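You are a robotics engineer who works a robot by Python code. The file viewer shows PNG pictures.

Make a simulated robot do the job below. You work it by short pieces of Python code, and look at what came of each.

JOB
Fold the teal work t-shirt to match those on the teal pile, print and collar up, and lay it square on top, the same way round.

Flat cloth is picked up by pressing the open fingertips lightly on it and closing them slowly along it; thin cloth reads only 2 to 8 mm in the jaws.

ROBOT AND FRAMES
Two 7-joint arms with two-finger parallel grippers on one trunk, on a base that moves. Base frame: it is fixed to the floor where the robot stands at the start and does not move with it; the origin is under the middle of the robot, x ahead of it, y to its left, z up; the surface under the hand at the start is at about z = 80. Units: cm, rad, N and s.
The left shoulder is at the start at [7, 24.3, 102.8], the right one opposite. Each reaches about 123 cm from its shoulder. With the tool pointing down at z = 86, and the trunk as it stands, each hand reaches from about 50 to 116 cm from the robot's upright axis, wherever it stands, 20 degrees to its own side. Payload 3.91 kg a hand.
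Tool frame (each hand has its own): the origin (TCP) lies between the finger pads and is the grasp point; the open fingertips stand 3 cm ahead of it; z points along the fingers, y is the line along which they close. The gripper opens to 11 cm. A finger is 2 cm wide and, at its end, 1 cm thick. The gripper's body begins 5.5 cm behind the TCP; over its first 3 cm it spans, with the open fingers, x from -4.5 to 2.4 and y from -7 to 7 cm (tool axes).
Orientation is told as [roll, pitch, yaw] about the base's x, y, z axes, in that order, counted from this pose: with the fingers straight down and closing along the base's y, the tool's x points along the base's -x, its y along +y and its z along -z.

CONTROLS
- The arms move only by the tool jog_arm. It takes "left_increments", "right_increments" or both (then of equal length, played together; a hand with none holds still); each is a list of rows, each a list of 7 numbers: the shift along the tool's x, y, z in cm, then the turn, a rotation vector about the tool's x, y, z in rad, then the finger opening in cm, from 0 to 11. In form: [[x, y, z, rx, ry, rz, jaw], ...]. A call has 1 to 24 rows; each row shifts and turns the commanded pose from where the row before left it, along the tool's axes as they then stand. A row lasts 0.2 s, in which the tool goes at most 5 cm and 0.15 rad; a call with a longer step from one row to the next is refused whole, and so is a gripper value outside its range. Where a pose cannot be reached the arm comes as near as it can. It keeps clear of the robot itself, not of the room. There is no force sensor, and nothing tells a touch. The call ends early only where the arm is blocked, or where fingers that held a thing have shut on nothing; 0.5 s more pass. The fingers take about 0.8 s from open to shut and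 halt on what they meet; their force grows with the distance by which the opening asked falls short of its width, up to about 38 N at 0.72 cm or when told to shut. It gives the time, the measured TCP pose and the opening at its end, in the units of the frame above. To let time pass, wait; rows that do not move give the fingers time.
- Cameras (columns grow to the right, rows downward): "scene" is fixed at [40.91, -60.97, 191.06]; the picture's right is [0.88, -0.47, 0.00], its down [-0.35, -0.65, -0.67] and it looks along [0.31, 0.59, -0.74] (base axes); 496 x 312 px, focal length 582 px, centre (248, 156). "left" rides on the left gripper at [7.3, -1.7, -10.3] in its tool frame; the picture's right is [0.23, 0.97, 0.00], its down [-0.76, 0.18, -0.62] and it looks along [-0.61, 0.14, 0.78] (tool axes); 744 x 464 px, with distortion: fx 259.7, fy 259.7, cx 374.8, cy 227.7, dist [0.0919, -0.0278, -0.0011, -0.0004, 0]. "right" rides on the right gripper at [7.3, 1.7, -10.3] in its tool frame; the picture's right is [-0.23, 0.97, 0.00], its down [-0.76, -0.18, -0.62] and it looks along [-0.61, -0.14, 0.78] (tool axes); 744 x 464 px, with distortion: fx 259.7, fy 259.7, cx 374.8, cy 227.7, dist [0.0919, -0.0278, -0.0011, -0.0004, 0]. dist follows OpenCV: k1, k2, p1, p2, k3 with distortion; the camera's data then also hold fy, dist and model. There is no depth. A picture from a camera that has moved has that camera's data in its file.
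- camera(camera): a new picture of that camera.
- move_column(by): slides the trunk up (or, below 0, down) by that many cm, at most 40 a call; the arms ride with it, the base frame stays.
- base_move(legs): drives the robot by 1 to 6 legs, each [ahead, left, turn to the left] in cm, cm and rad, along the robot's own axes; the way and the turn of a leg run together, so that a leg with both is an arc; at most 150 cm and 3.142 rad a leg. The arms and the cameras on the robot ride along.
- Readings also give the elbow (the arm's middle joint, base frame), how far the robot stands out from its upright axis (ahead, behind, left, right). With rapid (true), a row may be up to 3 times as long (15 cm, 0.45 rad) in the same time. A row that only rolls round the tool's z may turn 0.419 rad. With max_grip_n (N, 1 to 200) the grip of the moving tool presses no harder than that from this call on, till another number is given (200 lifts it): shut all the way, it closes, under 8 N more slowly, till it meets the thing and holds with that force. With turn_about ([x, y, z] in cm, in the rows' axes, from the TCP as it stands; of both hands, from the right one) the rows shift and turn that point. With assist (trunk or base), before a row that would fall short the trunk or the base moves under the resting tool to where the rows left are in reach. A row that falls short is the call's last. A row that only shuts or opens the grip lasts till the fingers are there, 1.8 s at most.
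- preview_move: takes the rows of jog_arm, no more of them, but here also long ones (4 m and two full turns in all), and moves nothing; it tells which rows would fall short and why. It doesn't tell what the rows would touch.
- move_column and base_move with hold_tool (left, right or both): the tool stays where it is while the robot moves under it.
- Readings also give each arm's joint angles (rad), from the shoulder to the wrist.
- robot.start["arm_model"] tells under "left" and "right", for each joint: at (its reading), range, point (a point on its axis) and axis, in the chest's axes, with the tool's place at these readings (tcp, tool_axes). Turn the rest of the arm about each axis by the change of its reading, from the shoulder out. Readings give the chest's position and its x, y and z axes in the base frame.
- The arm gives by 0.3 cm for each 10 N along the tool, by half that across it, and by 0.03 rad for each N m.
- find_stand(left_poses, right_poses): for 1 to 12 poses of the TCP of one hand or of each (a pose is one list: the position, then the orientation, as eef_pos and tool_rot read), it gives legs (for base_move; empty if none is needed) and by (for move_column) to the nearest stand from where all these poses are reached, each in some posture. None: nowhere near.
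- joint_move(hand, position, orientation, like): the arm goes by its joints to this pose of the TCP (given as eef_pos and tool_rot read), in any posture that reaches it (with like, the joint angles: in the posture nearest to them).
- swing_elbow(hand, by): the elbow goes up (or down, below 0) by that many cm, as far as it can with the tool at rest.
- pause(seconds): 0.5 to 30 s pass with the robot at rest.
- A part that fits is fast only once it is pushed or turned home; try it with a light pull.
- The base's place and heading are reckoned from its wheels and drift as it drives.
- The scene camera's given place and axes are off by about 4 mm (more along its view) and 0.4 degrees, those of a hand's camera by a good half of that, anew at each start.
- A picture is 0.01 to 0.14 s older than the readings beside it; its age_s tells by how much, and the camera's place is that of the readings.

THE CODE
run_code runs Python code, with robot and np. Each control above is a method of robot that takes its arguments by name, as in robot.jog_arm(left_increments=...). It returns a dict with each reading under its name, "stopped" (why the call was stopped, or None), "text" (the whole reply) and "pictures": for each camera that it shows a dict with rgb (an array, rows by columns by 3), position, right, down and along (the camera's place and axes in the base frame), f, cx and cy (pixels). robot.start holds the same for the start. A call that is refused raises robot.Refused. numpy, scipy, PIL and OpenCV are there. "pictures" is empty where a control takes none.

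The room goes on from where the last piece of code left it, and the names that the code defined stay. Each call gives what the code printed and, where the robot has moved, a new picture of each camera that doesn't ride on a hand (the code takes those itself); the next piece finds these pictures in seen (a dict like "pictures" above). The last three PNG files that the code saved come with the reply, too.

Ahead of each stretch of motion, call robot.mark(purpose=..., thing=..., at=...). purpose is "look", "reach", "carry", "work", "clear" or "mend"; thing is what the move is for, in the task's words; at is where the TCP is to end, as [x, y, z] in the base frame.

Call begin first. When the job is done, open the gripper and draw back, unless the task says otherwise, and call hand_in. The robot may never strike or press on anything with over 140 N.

Request:
begin()

```text
The code runs in /workdir/runs/start0.
time: 0.0
left_eef_pos: [85.7, 31.32, 110.62]
left_tool_rot: [0.002, 0.002, 0.0]
left_gripper_width: 10.99
left_joint angles: [2.098, 0.763, -1.857, 1.459, 1.927, -1.695, 0.665]
left_elbow: [43.4, 59.1, 122.8]
right_eef_pos: [83.01, -31.37, 104.2]
right_tool_rot: [0.0, 0.0, 0.0]
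right_gripper_width: 10.99
right_joint angles: [1.918, 0.848, -1.672, 1.593, -1.344, 1.719, -2.391]
right_elbow: [43.4, -62.3, 115.6]
trunk travel left (down, up): [-47.3, 46.7]
robot x, y, heading: [0.19, 0.03, 0.002]
stands out: [92.0, 27.0, 68.0, 71.0]
chest position: [1.06, -0.02, 102.72]
chest axes: [[0.9999, 0.0, -0.0103], [0.0, 1.0, 0.0002], [0.0103, -0.0002, 0.9999]]
at 0 s; pictures: scene
```

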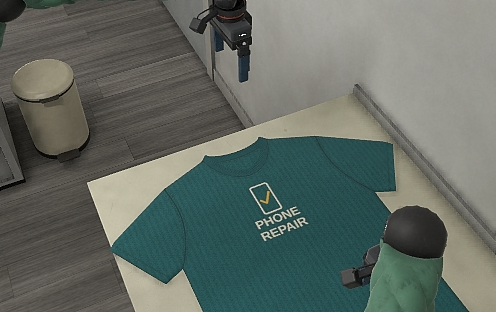

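```python
from PIL import Image
import cv2
print(robot.start.keys())
for k,v in robot.start.items():
    if k not in('pictures','text'): print(k,v)
P={}
for c in ['scene','left','right']:
    r=robot.camera(camera=c)
    p=r['pictures'][c]; P[c]=p
    print(c,{k:v for k,v in p.items() if k!='rgb'})
    im=Image.fromarray(p['rgb']); im=im.resize((im.width*2,im.height*2),Image.LANCZOS); im.save(f'{c}0.png')
```

```text
dict_keys(['stopped', 'text', 'time', 'left_eef_pos', 'left_tool_rot', 'left_gripper_width', 'left_joint angles', 'left_elbow', 'right_eef_pos', 'right_tool_rot', 'right_gripper_width', 'right_joint angles', 'right_elbow', 'trunk travel left (down, up)', 'robot x, y, heading', 'stands out', 'chest position', 'chest axes', 'pictures', 'arm_model'])
stopped None
time 0.0
left_eef_pos [85.7, 31.32, 110.62]
left_tool_rot [0.002, 0.002, 0.0]
left_gripper_width 10.99
left_joint angles [2.098, 0.763, -1.857, 1.459, 1.927, -1.695, 0.665]
left_elbow [43.4, 59.1, 122.8]
right_eef_pos [83.01, -31.37, 104.2]
right_tool_rot [0.0, 0.0, 0.0]
right_gripper_width 10.99
right_joint angles [1.918, 0.848, -1.672, 1.593, -1.344, 1.719, -2.391]
right_elbow [43.4, -62.3, 115.6]
trunk travel left (down, up) [-47.3, 46.7]
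robot x, y, heading [0.19, 0.03, 0.002]
stands out [92.0, 27.0, 68.0, 71.0]
chest position [1.06, -0.02, 102.72]
chest axes [[0.9999, 0.0, -0.0103], [0.0, 1.0, 0.0002], [0.0103, -0.0002, 0.9999]]
arm_model {'left': {'at': [2.09771, 0.76306, -1.85633, 1.45944, 1.92597, -1.69419, 0.66497], 'range': [[-1.15192, 2.96706], [-0.40143, 2.56563], [-2.56563, 2.56563], [0.03491, 2.51327], [-2.86234, 2.86234], [-2.00713, 2.00713], [-3.00197, 3.00197]], 'point': [[5.94, 15.6, 0.13], [5.94, 24.27, 0.13], [16.02, 35.48, 6.13], [42.17, 59.07, 20.49], [56.6, 52.12, 24.01], [83.03, 31.34, 28.7], [83.14, 31.34, 23.2]], 'axis': [[0.0, -1.0, 0.0002], [-0.5117, 0.0001, 0.8592], [-0.621, -0.6911, -0.3697], [0.3237, 0.2034, -0.924], [-0.7784, 0.6124, -0.1379], [-0.6168, -0.787, -0.013], [-0.0197, -0.001, 0.9998]], 'slides': [False, False, False, False, False, False, False], 'tcp': [83.4, 31.35, 9.7], 'tool_axes': [[-0.9998, 0.0, -0.0197], [0.0, 1.0, 0.001], [0.0197, 0.001, -0.9998]]}, 'right': {'at': [1.91881, 0.84753, -1.67237, 1.59383, -1.34355, 1.71863, -2.39023], 'range': [[-1.15192, 2.96706], [-0.40143, 2.56563], [-2.56563, 2.56563], [0.03491, 2.51327], [-2.86234, 2.86234], [-2.00713, 2.00713], [-3.00197, 3.00197]], 'point': [[5.94, -15.57, 0.14], [5.94, -24.23, 0.14], [16.0, -36.39, 3.91], [42.18, -62.33, 13.32], [56.04, -54.26, 16.77], [80.46, -31.33, 22.24], [80.57, -31.34, 16.74]], 'axis': [[0.0, -1.0, 0.0002], [0.3508, -0.0002, -0.9365], [0.6198, -0.7496, 0.2323], [-0.2778, 0.0673, 0.9583], [0.7196, 0.6755, 0.1611], [-0.6827, 0.7306, -0.0142], [0.0199, -0.0008, -0.9998]], 'slides': [False, False, False, False, False, False, False], 'tcp': [80.84, -31.35, 3.25], 'tool_axes': [[-0.9998, -0.0003, -0.0199], [-0.0003, 1.0, -0.0008], [0.0199, -0.0008, -0.9998]]}}
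scene {'position': array([ 40.91, -60.97, 191.06]), 'right': array([ 0.8842, -0.4671,  0.    ]), 'down': array([-0.3456, -0.6543, -0.6727]), 'along': array([ 0.3142,  0.5948, -0.7399]), 'f': 582.2, 'cx': 248.0, 'cy': 156.0, 'age_s': 0.073}
left {'position': array([ 78.27,  29.56, 120.99]), 'right': array([-0.2264,  0.974 ,  0.0013]), 'down': array([0.7622, 0.1764, 0.623 ]), 'along': array([ 0.6065,  0.1421, -0.7823]), 'f': 259.7, 'cx': 374.8, 'cy': 227.7, 'fy': 259.7, 'dist': array([ 0.0919, -0.0278, -0.0011, -0.0004,  0.    ]), 'model': 'radial', 'age_s': 0.026}
right {'position': array([ 75.7 , -29.71, 114.48]), 'right': array([ 2.277e-01,  9.737e-01, -7.000e-04]), 'down': array([ 0.7618, -0.1777,  0.6229]), 'along': array([ 0.6065, -0.1424, -0.7822]), 'f': 259.7, 'cx': 374.8, 'cy': 227.7, 'fy': 259.7, 'dist': array([ 0.0919, -0.0278, -0.0011, -0.0004,  0.    ]), 'model': 'radial', 'age_s': 0.032}
at 0 s; pictures: scene0.png, left0.png, right0.png
```

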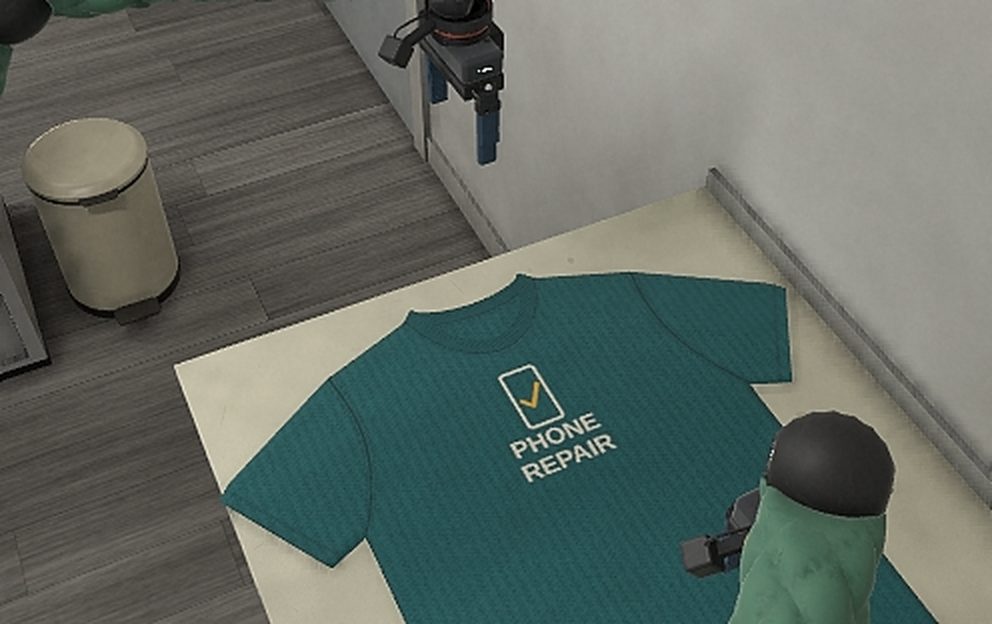

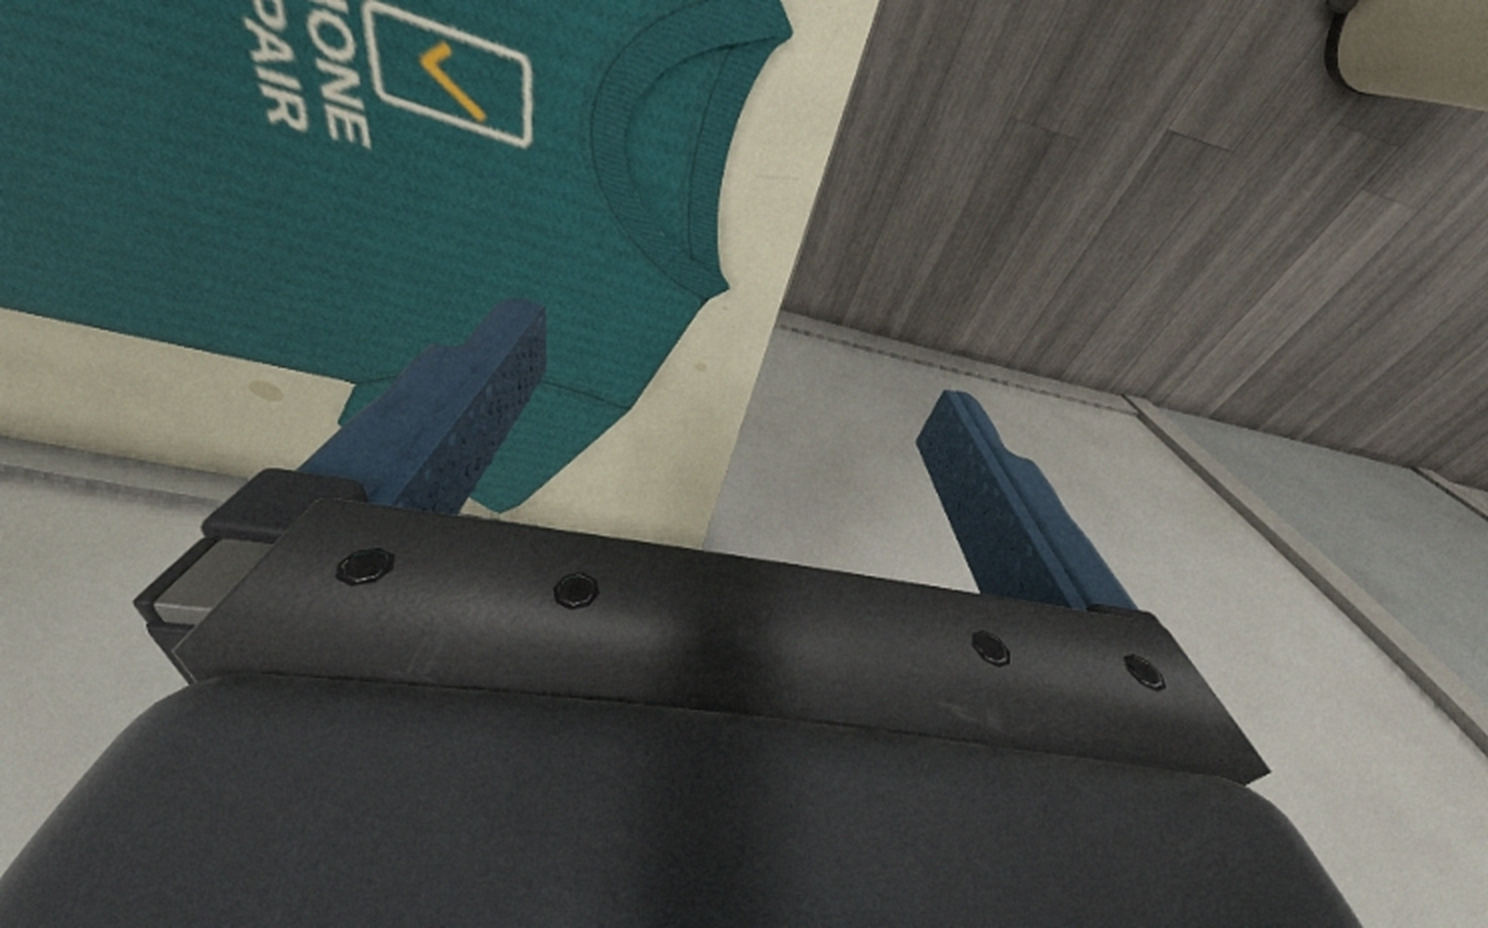

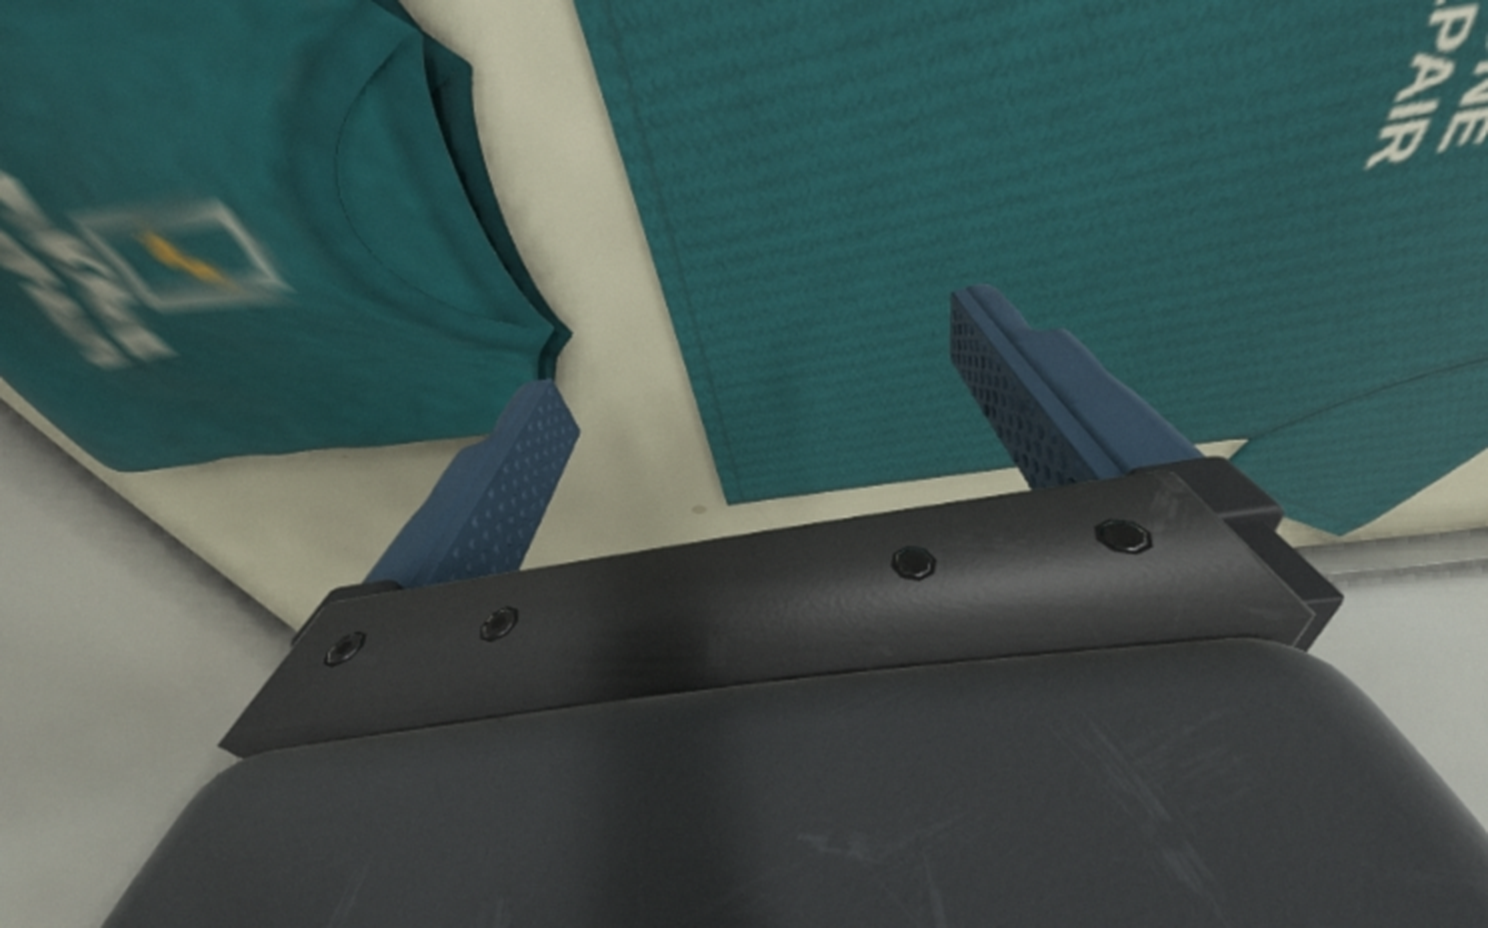

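```python
def proj(p,X):
    X=np.asarray(X,float); d=X-p['position']
    x=d@p['right'];y=d@p['down'];z=d@p['along']
    u=x/z;v=y/z
    if 'dist' in p:
        k1,k2,p1,p2,k3=p['dist']; r2=u*u+v*v
        rad=1+k1*r2+k2*r2*r2+k3*r2**3
        ud=u*rad+2*p1*u*v+p2*(r2+2*u*u); vd=v*rad+p1*(r2+2*v*v)+2*p2*u*v
        bad=(r2>3.3)|(z<=0)
        u=np.where(bad,-99,ud); v=np.where(bad,-99,vd)
    return np.stack([u*p['f']+p['cx'],v*p.get('fy',p['f'])+p['cy']],-1)
def ray(p,uv):
    u=(uv[0]-p['cx'])/p['f']; v=(uv[1]-p['cy'])/p.get('fy',p['f'])
    if 'dist' in p:
        k1,k2,p1,p2,k3=p['dist']; ud,vd=u,v
        for i in range(60):
            r2=u*u+v*v; rad=1+k1*r2+k2*r2*r2
            u=(ud-(2*p1*u*v+p2*(r2+2*u*u)))/rad; v=(vd-(p1*(r2+2*v*v)+2*p2*u*v))/rad
    d=u*p['right']+v*p['down']+p['along']; return d/np.linalg.norm(d)
def bp(p,uv,z=80):
    d=ray(p,uv); return p['position']+d*(z-p['position'][2])/d[2]
def tri(obs):
    A=np.zeros((3,3));b=np.zeros(3)
    for p,uv in obs:
        d=ray(p,uv);M=np.eye(3)-np.outer(d,d);A+=M;b+=M@p['position']
    X=np.linalg.solve(A,b)
    return X,[float(np.linalg.norm(np.cross(X-p['position'],ray(p,uv)))) for p,uv in obs]
def ortho(p,z=80,xr=(35,135),yr=(-100,50),s=9,grid=True):
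    # picture: up = +x, left = +y
    xs=xr[1]-(np.arange(int((xr[1]-xr[0])*s))+.5)/s; ys=yr[1]-(np.arange(int((yr[1]-yr[0])*s))+.5)/s
    Y,X=np.meshgrid(ys,xs); W=np.stack([X,Y,np.full_like(X,z)],-1)
    uv=proj(p,W).astype(np.float32)
    im=cv2.remap(p['rgb'],uv[...,0],uv[...,1],cv2.INTER_CUBIC,borderValue=(0,0,0))
    im=np.ascontiguousarray(im)
    if grid:
        ov=im.copy()
        for x in range(int(np.ceil(xr[0]/10))*10,int(xr[1])+1,10):
            r=int((xr[1]-x)*s); cv2.line(ov,(0,r),(im.shape[1],r),(255,255,0),1); cv2.putText(im,str(x),(2,r-2),0,.45,(255,60,60),1);cv2.putText(ov,str(x),(2,r-2),0,.45,(255,60,60),1)
        for y in range(int(np.ceil(yr[0]/10))*10,int(yr[1])+1,10):
            c=int((yr[1]-y)*s); cv2.line(ov,(c,0),(c,im.shape[0]),(255,255,0),1); cv2.putText(im,str(y),(c+2,12),0,.45,(255,60,60),1);cv2.putText(ov,str(y),(c+2,12),0,.45,(255,60,60),1)
        im=cv2.addWeighted(im,.7,ov,.3,0)
    return im
def save(im,n): Image.fromarray(im).save(n)
for c in P: save(ortho(P[c]),f'o_{c}.png')
```

```text
at 0 s; pictures: o_scene.png, o_left.png, o_right.png
```

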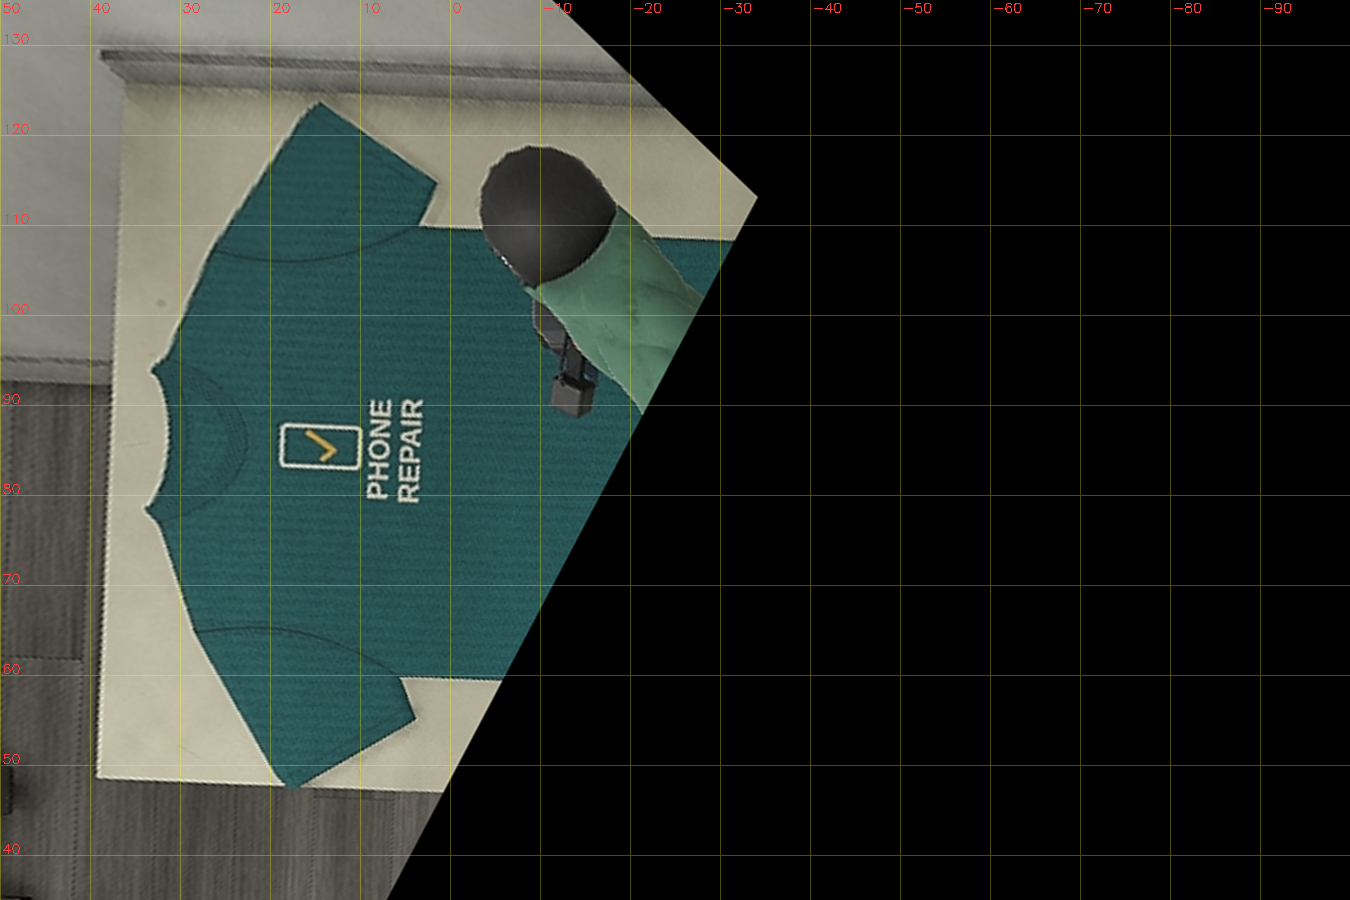

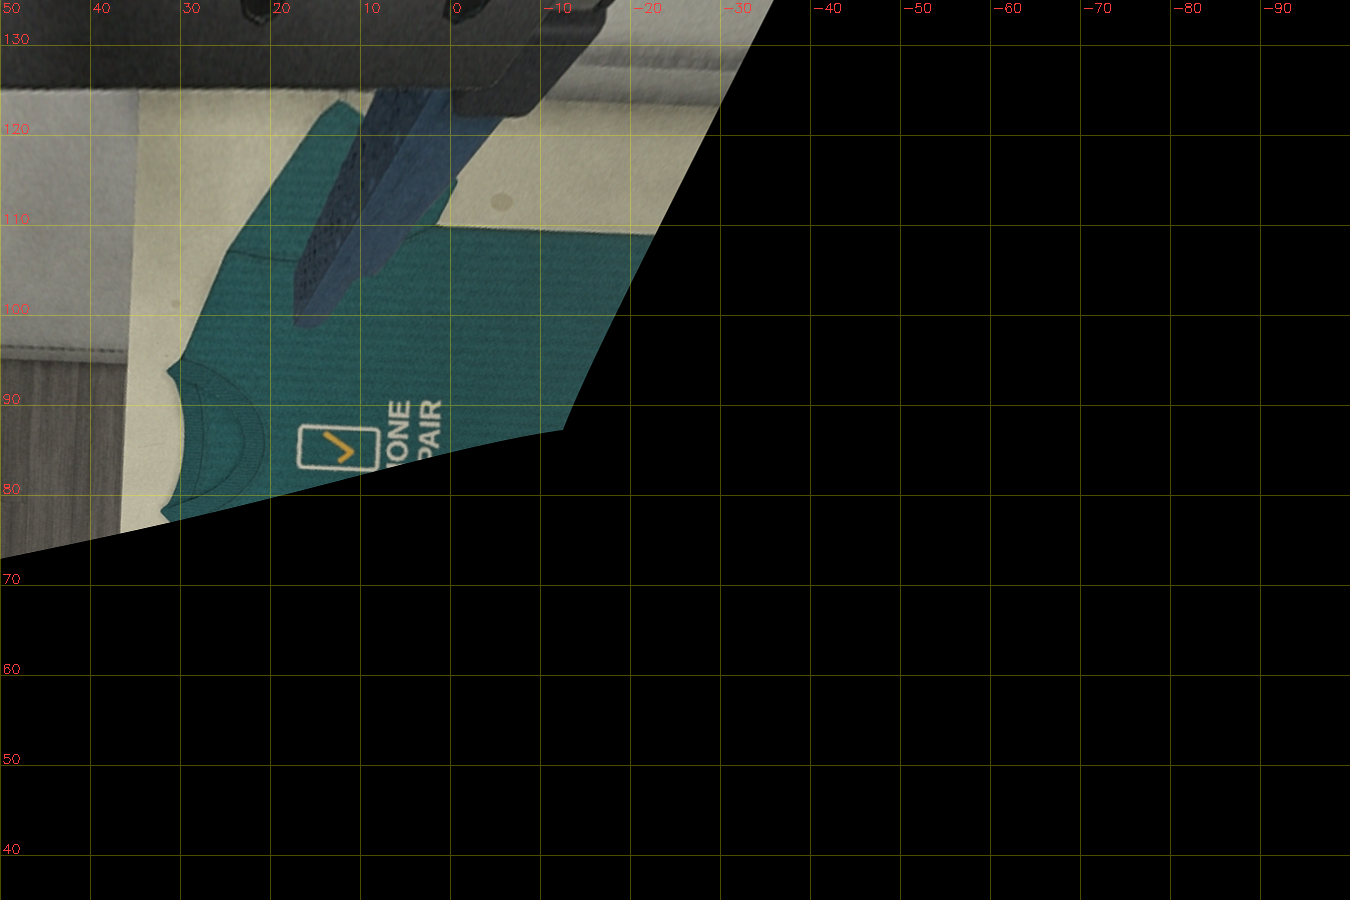

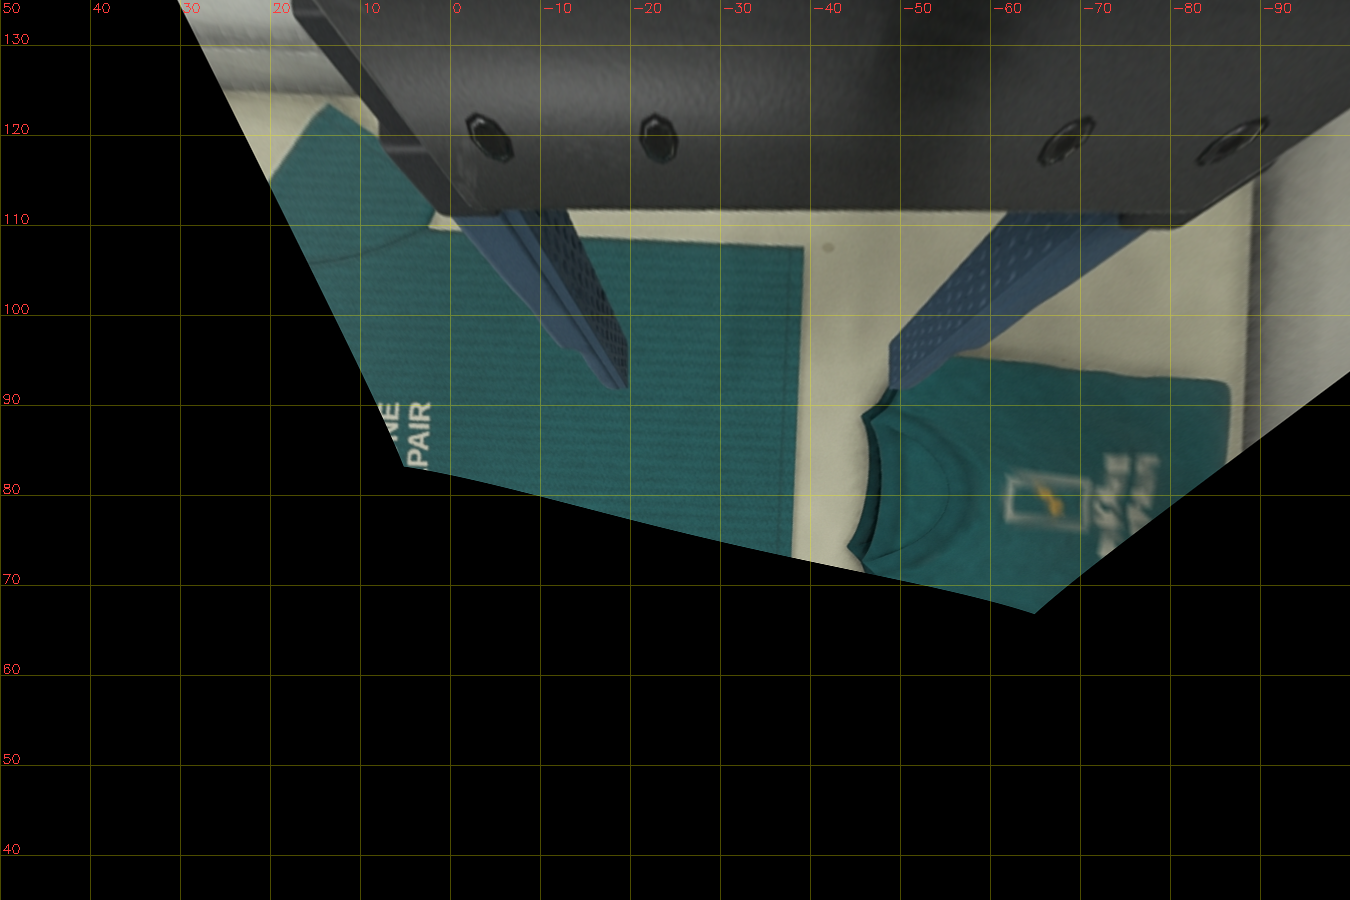

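```python
from scipy.spatial.transform import Rotation as Ro, Slerp
R0=np.diag([-1.,1,-1])
def Rrpy(r): return Ro.from_euler('xyz',r).as_matrix()@R0
def rpy(R): return Ro.from_matrix(R@R0.T).as_euler('xyz')
def Rt(yaw,rx=0,ry=0):
    # yaw first, then lean about base x / y (degrees)
    return Ro.from_rotvec(np.radians([rx,ry,0])).as_matrix()@Ro.from_euler('z',yaw,degrees=True).as_matrix()@R0
last=robot.start
cmd={h:[np.array(last[h+'_eef_pos'],float),Rrpy(last[h+'_tool_rot']),11.] for h in('left','right')}
def rows_of(start,poses):
    p,R=start[0],start[1];out=[]
    for q,S,j in poses:
        out.append([float(v) for v in R.T@(np.asarray(q)-p)]+[float(v) for v in Ro.from_matrix(R.T@S).as_rotvec()]+[float(j)])
        p,R=np.asarray(q,float),S
    return out
def seg(a,b,n,ease=True,via=None):
    sl=Slerp([0,1],Ro.from_matrix([a[1],b[1]]));out=[]
    for i in range(1,n+1):
        t=i/n
        if ease: t=0.5*t+0.5*(1-np.cos(np.pi*t))/2
        A=np.asarray(a[0],float);B=np.asarray(b[0],float)
        q=A+(B-A)*t if via is None else (1-t)**2*A+2*t*(1-t)*np.asarray(via,float)+t*t*B
        out.append([q,sl(t).as_matrix(),a[2]+(b[2]-a[2])*t])
    return out
def show(r):
    for k in r:
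        if k not in('text','pictures','arm_model','chest axes'): print(' ',k,r[k])
def go(L=None,Rr=None,preview=False,quiet=False,**kw):
    global last
    n=len(L if L else Rr)
    for i in range(0,n,24):
        a={}
        if L: a['left_increments']=rows_of(cmd['left'],L[i:i+24])
        if Rr: a['right_increments']=rows_of(cmd['right'],Rr[i:i+24])
        if preview:
            r=robot.preview_move(**a);print(r['text']);return r
        r=robot.jog_arm(**a,**kw);last=r
        if L: cmd['left']=list(L[i:i+24][-1])
        if Rr: cmd['right']=list(Rr[i:i+24][-1])
        if r['stopped']: print('STOPPED',r['text']);return r
    if not quiet: show(r)
    for h in cmd: print(h,'err',np.round(np.array(r[h+'_eef_pos'])-cmd[h][0],2),'rot',np.round(Ro.from_matrix(Rrpy(r[h+'_tool_rot'])@cmd[h][1].T).as_rotvec(),3),'jaw',r[h+'_gripper_width'])
    return r
def snap(tag,cams=('left','right'),sc=2,sv=True):
    D={}
    for c in cams:
        p=robot.camera(camera=c)['pictures'][c];D[c]=p;P[tag+c]=p
        if sv:
            im=Image.fromarray(p['rgb']);im.resize((im.width*sc,im.height*sc),Image.LANCZOS).save(f'{tag}_{c}.png')
    return D
# table height from features seen by both hand cameras
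print(tri([(P['left'],(500/2,513/2)),(P['right'],(1340/2,536/2))]))
print(tri([(P['left'],(354/2,383/2)),(P['right'],(1247/2,439/2))]))
print(tri([(P['left'],(268/2,122/2)),(P['right'],(1368/2,167/2))]))
L=seg(cmd['left'],[(95,27,106),Rt(-90),5],15)
Rr=seg(cmd['right'],[(79,-46,120),Rt(-90),8],15)
go(L,Rr,preview=True)
```

```text
(array([122.91215035,  12.86142988,  80.68172223]), [0.16220233826759697, 0.16220233826758693])
(array([109.40547339,   1.96862502,  80.54003274]), [0.1360563891166061, 0.13605638911660758])
(array([90.09261967,  1.61366094, 80.88191052]), [0.17491453017102912, 0.17491453017102435])
every row is in reach
at 0 s; pictures: scene
```

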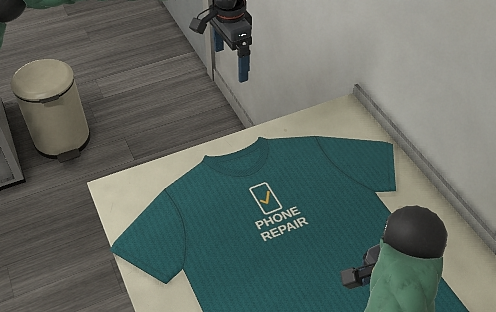

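```python
L=seg(cmd['left'],[(95,27,106),Rt(-90),5],15)
Rr=seg(cmd['right'],[(80,-44,120),Rt(-90),8],15)
robot.mark(purpose='look',thing='teal pile',at=[80,-44,120])
go(L,Rr)
D=snap('a')
save(ortho(D['right'],z=80.5,yr=(-110,-10),xr=(30,130)),'a_o.png')
```

```text
stopped None
  time 4.4
  left_eef_pos [94.82, 26.97, 106.22]
  left_tool_rot [-0.002, 0.002, -1.574]
  left_gripper_width 4.9
  left_joint angles [1.923, 0.606, -1.73, 1.211, 1.82, -1.707, -0.972]
  left_elbow [50.9, 52.0, 118.2]
  right_eef_pos [79.83, -43.99, 120.18]
  right_tool_rot [0.0, 0.002, -1.569]
  right_gripper_width 8.0
  right_joint angles [2.187, 0.92, -1.775, 1.445, -1.239, 1.894, -1.031]
  right_elbow [36.5, -65.1, 122.7]
  left joints allow a turn about the tool's z of [1.92, -4.014]
  right joints allow a turn about the tool's z of [4.189, -1.92]
  trunk travel left (down, up) [-47.3, 46.7]
  robot x, y, heading [0.19, 0.03, 0.002]
  stands out [101.0, 27.0, 61.0, 74.0]
  chest position [1.06, -0.12, 102.63]
left err [-0.18 -0.03  0.22] rot [ 0.002  0.002 -0.003] jaw 4.9
right err [-0.17  0.01  0.18] rot [0.002 0.    0.002] jaw 8.0
at 4 s; pictures: scene, a_left.png, a_right.png, a_o.png
```

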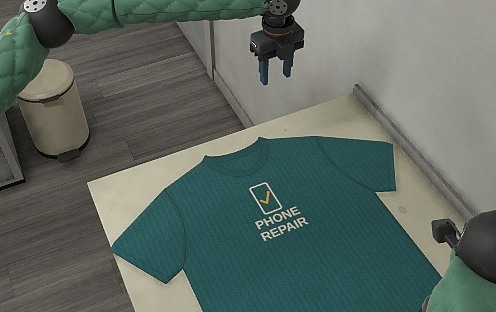

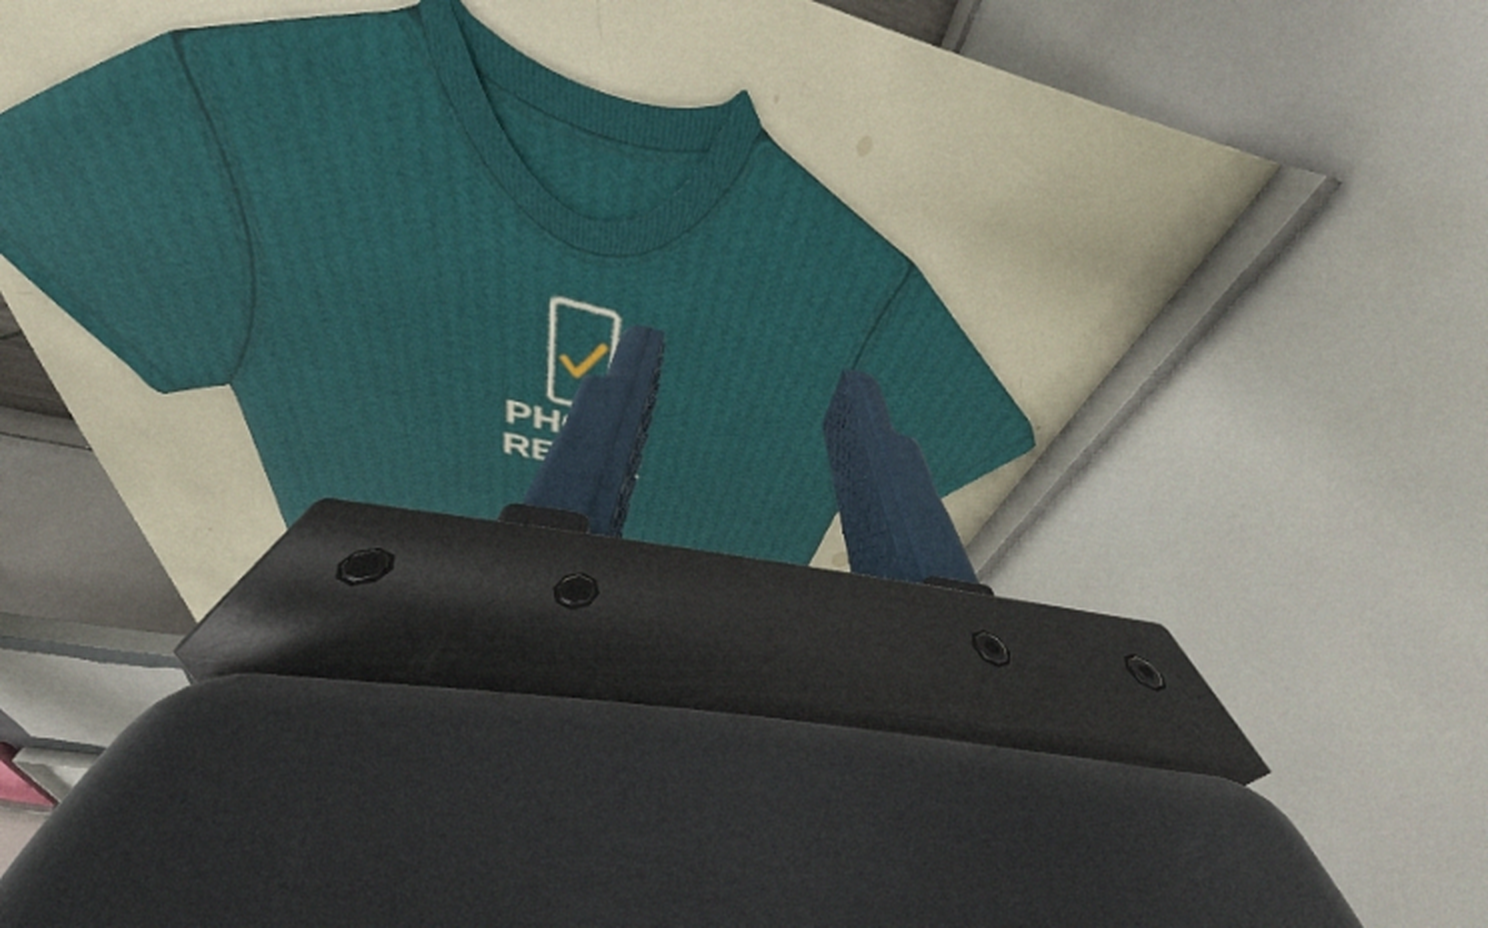

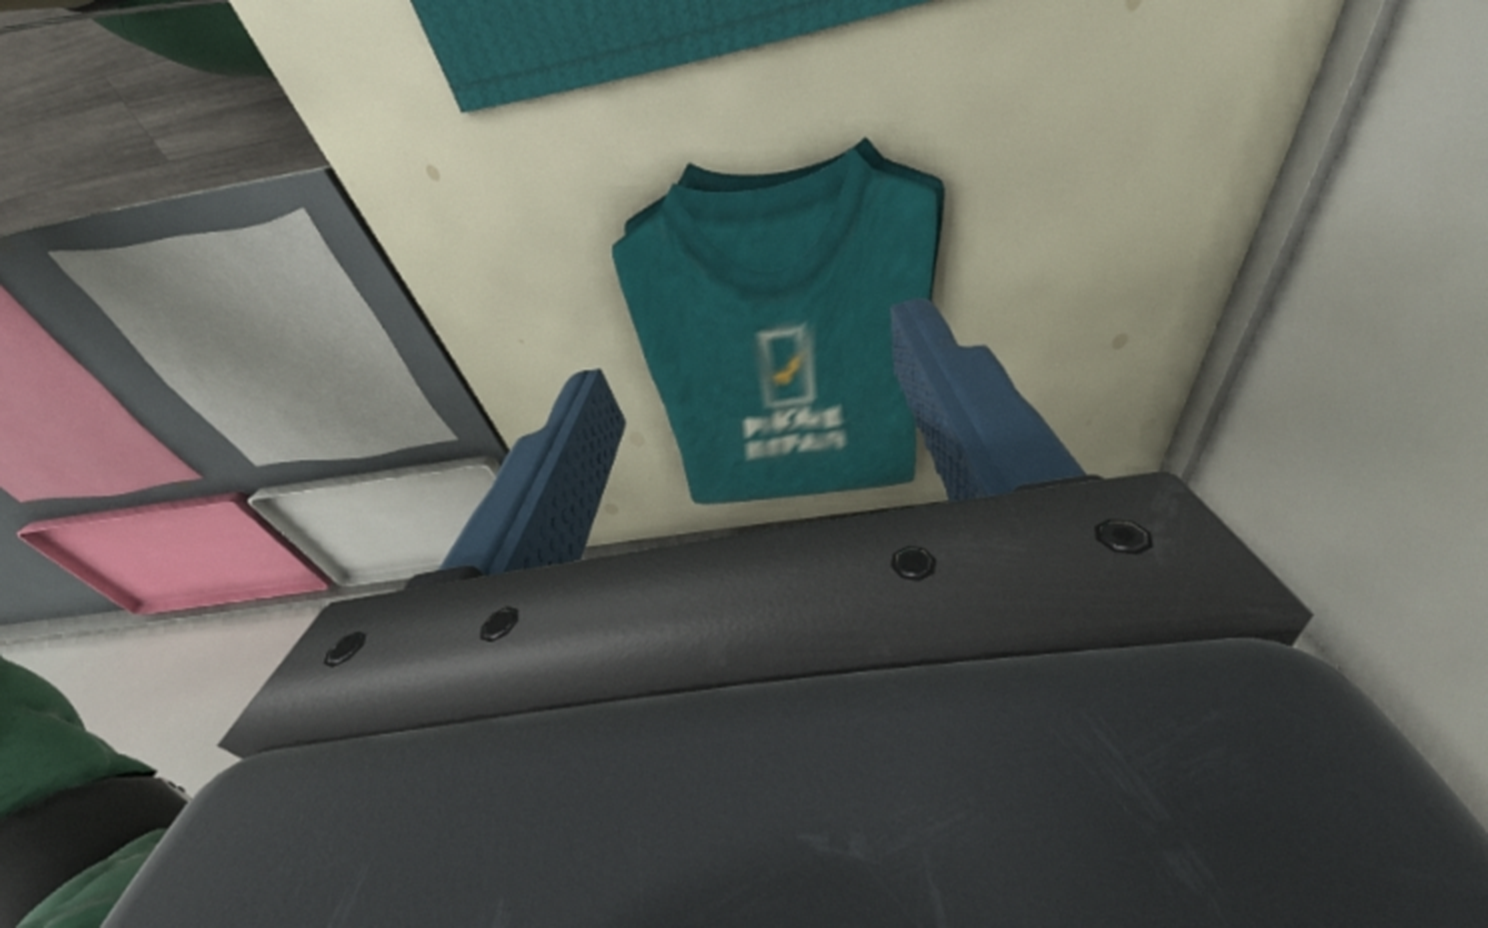

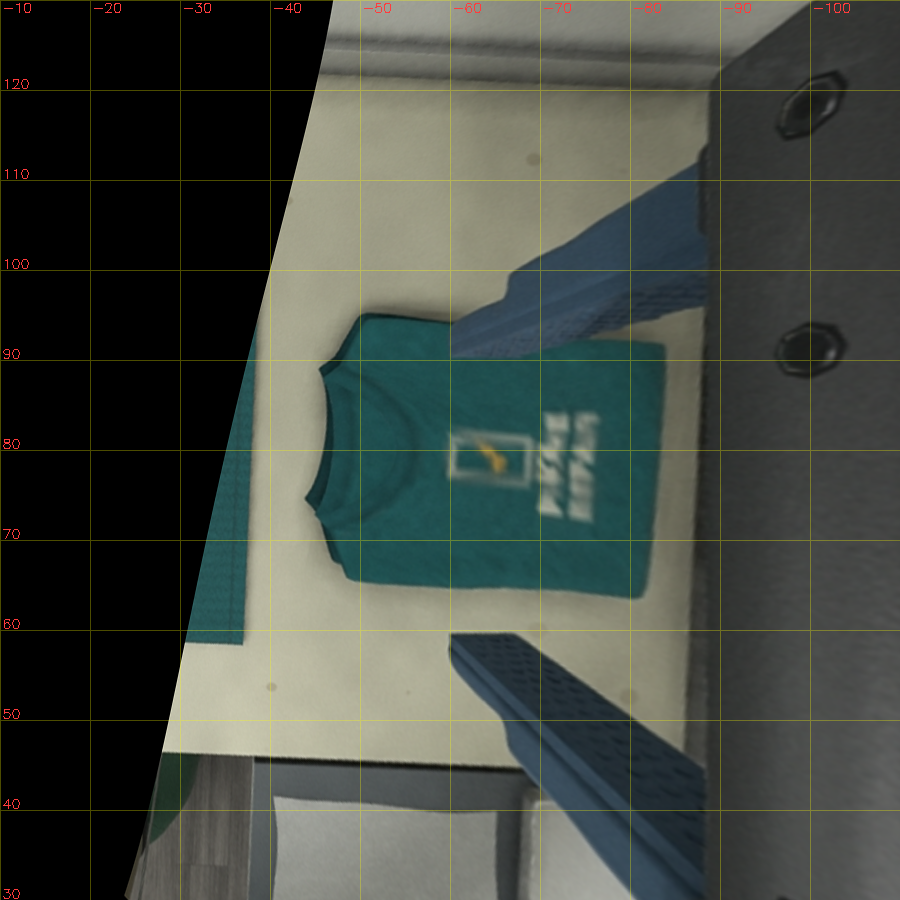

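```python
def sweep(p1,p2,xr,yr,zs,s=8):
    out=[]
    for z in zs:
        a=ortho(p1,z,xr,yr,s,False).astype(np.float32).mean(-1);b=ortho(p2,z,xr,yr,s,False).astype(np.float32).mean(-1)
        a=cv2.GaussianBlur(a,(0,0),1.5);b=cv2.GaussianBlur(b,(0,0),1.5)
        out.append(np.corrcoef(a.ravel(),b.ravel())[0,1])
    i=int(np.argmax(out));return round(zs[i],2),round(out[i],3)
print('pile print',sweep(P['right'],P['aright'],(75,86),(-76,-56),np.arange(80,90,.1)))
print('pile rect',sweep(P['right'],P['aright'],(75,84),(-66,-56),np.arange(80,90,.1)))
print('flat print',sweep(P['left'],P['aleft'],(82.8,87),(10,18),np.arange(78,83,.1)))
print('far collar tip',tri([(P['left'],(728/2,290/2)),(P['aleft'],(746/2,90/2))]))
print('far sleeve tip',tri([(P['left'],(500/2,513/2)),(P['aleft'],(1035/2,445/2))]))
print('spot',tri([(P['left'],(701/2,368/2)),(P['aleft'],(865/2,146/2))]))
print('spot2',tri([(P['right'],(699/2,510/2)),(P['aright'],(1132/2,2/2))]))
print('low collar tip',tri([(P['right'],(572/2,334/2)),(P['aright'],(866/2,138/2))]))
print('far fold corner',tri([(P['right'],(118/2,470/2)),(P['aright'],(914/2,481/2))]))
save(ortho(P['aright'],z=83.5,yr=(-92,-36),xr=(55,105),s=18),'a_o.png')
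save(ortho(P['right'],z=83.5,yr=(-92,-36),xr=(55,105),s=18),'a_o2.png')
save(ortho(P['aright'],z=80,yr=(-120,0),xr=(-40,70),s=8),'a_o3.png')
```

```text
pile print (np.float64(82.7), np.float64(0.701))
pile rect (np.float64(83.1), np.float64(0.915))
flat print (np.float64(81.3), np.float64(0.872))
far collar tip (array([93.41513428, 31.5045045 , 81.44980886]), [0.0737468096976213, 0.07374680969762312])
far sleeve tip (array([122.39128466,  13.14069123,  81.23065715]), [0.1318002068563857, 0.13180020685637733])
spot (array([100.66680726,  30.55551994,  81.23730449]), [0.021985549205177306, 0.02198554920518966])
spot2 (array([108.1956554 , -42.22358087,  79.41685739]), [0.003752477290359068, 0.0037524772903769956])
low collar tip (array([ 89.15209263, -45.78896972,  79.65263352]), [0.13411822594899736, 0.13411822594897194])
far fold corner (array([ 91.47118114, -82.65487822,  82.07026575]), [0.12039864868411768, 0.12039864868411308])
at 4 s; pictures: a_o.png, a_o2.png, a_o3.png
```

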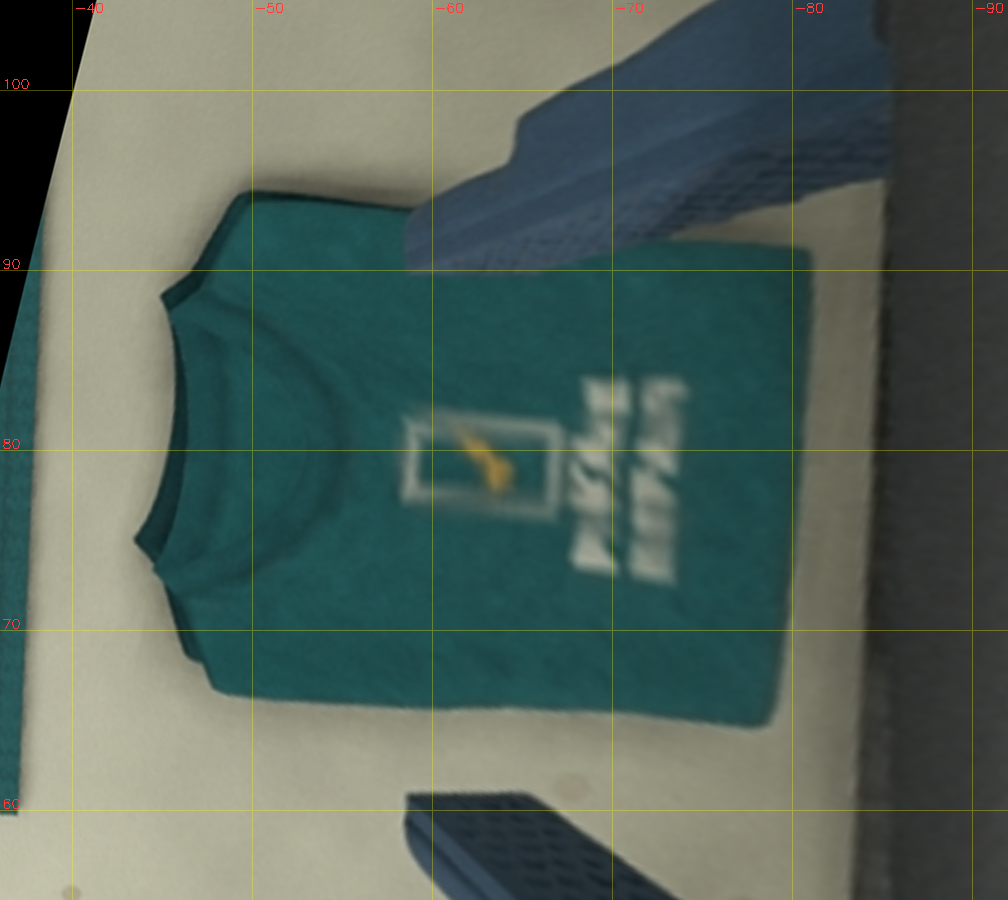

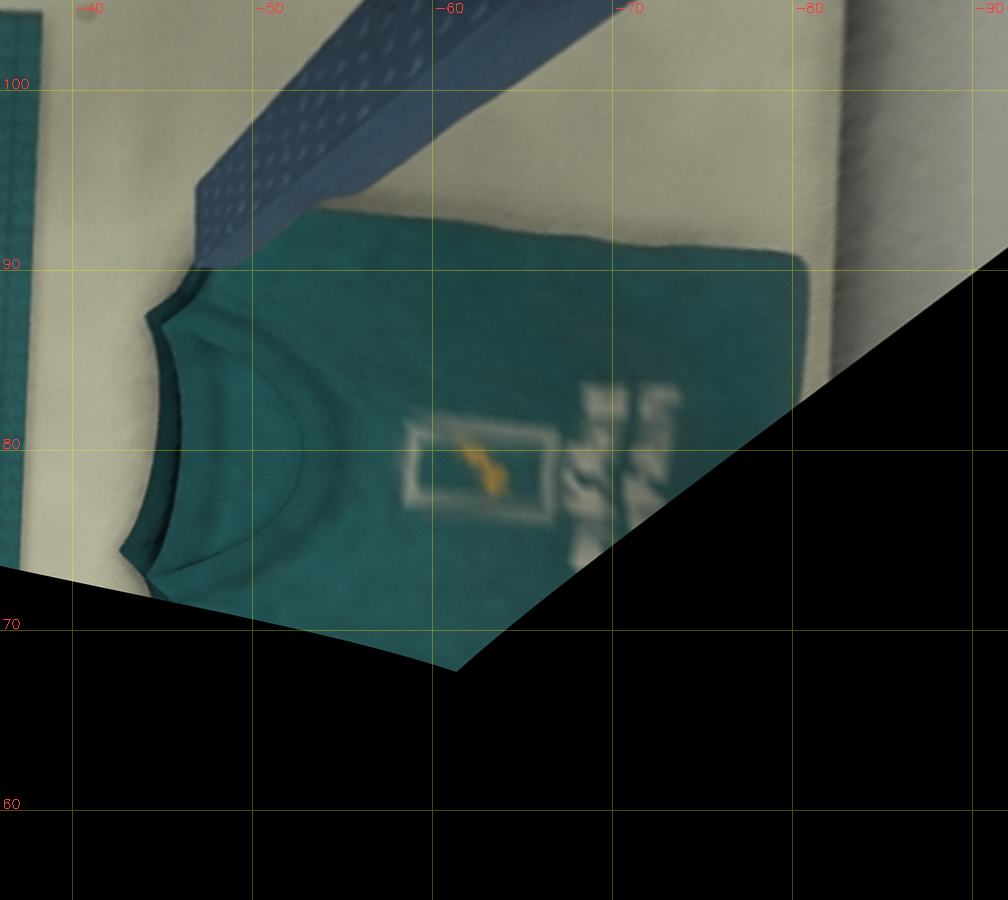

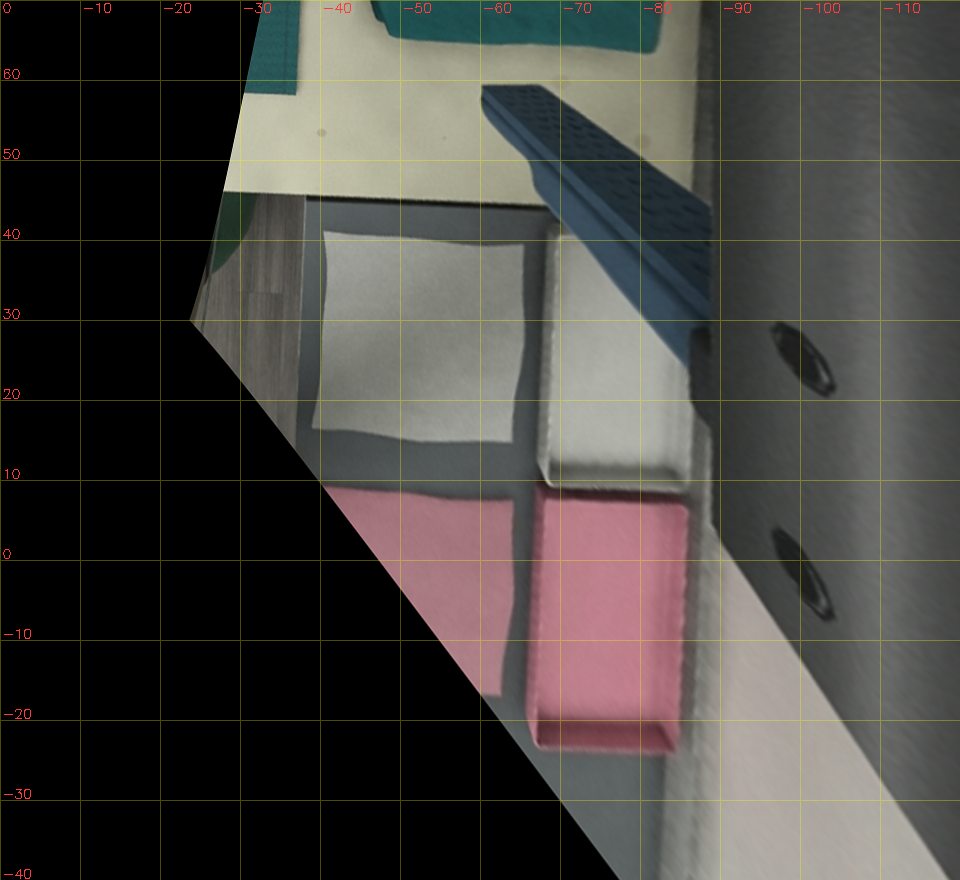

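```python
from scipy.optimize import least_squares
# features on the table plane, picked in the 2x pictures
F={
'colF':{'left':(728,290),'aleft':(746,90)},
'slvF':{'left':(500,513),'aleft':(1035,445),'right':(1340,536)},
'spot':{'left':(701,368),'aleft':(865,146)},
'shF':{'left':(629,408),'aleft':(912,262)},
'pitF':{'left':(354,383),'right':(1247,439)},
'Rleg':{'left':(268,122),'right':(1368,167)},
'spot2':{'right':(699,510),'aright':(1132,2)},
'tick':{'left':(424,64),'aleft':(578,376)},
'neckF':{'left':(706,298),'aleft':(763,127)},
'colN':{'left':(793,34)},
'pitN':{'aleft':(230,384)},
'shN':{'aleft':(171,31)},
'hemF':{'right':(728,505)},
'hemN':{'aright':(462,112)},
}
def adj(p,d):
    q=dict(p);M=np.stack([p['right'],p['down'],p['along']],1)
    M2=M@Ro.from_rotvec(d[3:]).as_matrix()
    q['position']=p['position']+M@d[:3];q['right'],q['down'],q['along']=M2.T;return q
def px(uv): return ((uv[0]+.5)/2-.5,(uv[1]+.5)/2-.5)
names=list(F)
def res(x):
    r=list(x[:3]/.25)+list(x[3:6]/.0044)+list(x[6:9]/.25)+list(x[9:12]/.0044)
    for i,n in enumerate(names):
        X=np.r_[x[13+2*i:15+2*i],x[12]]
        for k,uv in F[n].items():
            q=adj(P[k],x[:6] if 'left' in k else x[6:12])
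            r+=list((proj(q,X)-np.array(px(uv)))/.7)
    return np.array(r)
x0=np.r_[np.zeros(12),80.4,np.concatenate([bp(P[list(F[n])[0]],px(list(F[n].values())[0]))[:2] for n in names])]
s=least_squares(res,x0);C=np.linalg.inv(s.jac.T@s.jac)
print(np.round(s.x[:13],4),np.sqrt(C[12,12]),s.cost)
G={n:s.x[13+2*i:15+2*i] for i,n in enumerate(names)}
for n in G:print(n,np.round(G[n],2))
CAL={'left':s.x[:6],'right':s.x[6:12]}
top=(G['colF']+G['colN'])/2;bot=(G['hemF']+G['hemN'])/2
print(top,bot,np.linalg.norm(top-bot),np.degrees(np.arctan2(*(top-bot))),(G['pitF']+G['pitN'])/2,np.linalg.norm(G['hemF']-G['hemN']),np.linalg.norm(G['pitF']-G['pitN']))
```

```text
[ 1.40700e-01 -5.10000e-02  2.24000e-02 -3.00000e-04 -5.00000e-04
  5.10000e-03 -1.63900e-01  5.73000e-02 -1.65000e-02 -2.80000e-03
 -3.00000e-04 -1.40000e-03  8.05035e+01] 0.21146959046697375 6.991470495297261
colF [93.62 31.59]
slvF [122.96  12.8 ]
spot [100.98  30.57]
shF [106.5   24.96]
pitF [109.39   1.88]
Rleg [90.07  1.65]
spot2 [107.34 -42.15]
tick [84.67 11.3 ]
neckF [94.84 30.13]
colN [78.14 32.44]
pitN [59.62  4.48]
shN [64.45 26.95]
hemF [107.33 -39.37]
hemN [ 58.11 -37.13]
[85.88322059 32.01647115] [ 82.72005985 -38.24701133] 70.33464690427813 2.577633042365183 [84.50363526  3.17952092] 49.268418397074484 49.830807104965984
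at 4 s; pictures: none, as the robot has not moved
```

```python
ang=np.radians(-2.6);U=np.array([np.cos(ang),np.sin(ang),0]);V=np.array([-np.sin(ang),np.cos(ang),0]);Z=np.array([0,0,1.])
O=np.array([85.88,32.02,0])
def S(u,v,z): return O+u*U+v*V+z*Z
RG=Rt(-92.6)
gl=S(13.8,-6.2,0);gr=S(13.8,-68,0)
L=seg(cmd['left'],[gl+87*Z,RG,5],13)
Rr=seg(cmd['right'],[gr+87*Z,RG,5],13,via=gr+108*Z)
go(L,Rr,preview=True)
robot.mark(purpose='reach',thing='teal t-shirt, far fold line at shoulder and hem',at=list(gl+83.2*Z))
go(L,Rr)
D=snap('b')
```

```text
every row is in reach
  stopped None
  time 7.9
  left_eef_pos [99.23, 25.23, 87.15]
  left_tool_rot [0.002, -0.002, -1.618]
  left_gripper_width 4.9
  left_joint angles [1.733, 0.559, -1.785, 1.162, 1.744, -1.497, -1.033]
  left_elbow [54.3, 49.8, 109.8]
  right_eef_pos [96.51, -36.62, 87.15]
  right_tool_rot [0.004, 0.002, -1.614]
  right_gripper_width 5.1
  right_joint angles [1.782, 0.712, -1.855, 1.234, -1.379, 1.473, -1.035]
  right_elbow [49.5, -56.9, 110.9]
  left joints allow a turn about the tool's z of [1.92, -4.014]
  right joints allow a turn about the tool's z of [4.189, -1.92]
  trunk travel left (down, up) [-47.3, 46.7]
  robot x, y, heading [0.19, 0.03, 0.002]
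  stands out [105.0, 27.0, 59.0, 66.0]
  chest position [1.24, -0.07, 102.76]
left err [-0.15  0.03  0.15] rot [-0.002 -0.002 -0.002] jaw 4.9
right err [-0.07 -0.08  0.15] rot [ 0.002 -0.004  0.002] jaw 5.1
at 8 s; pictures: scene, b_left.png, b_right.png
```

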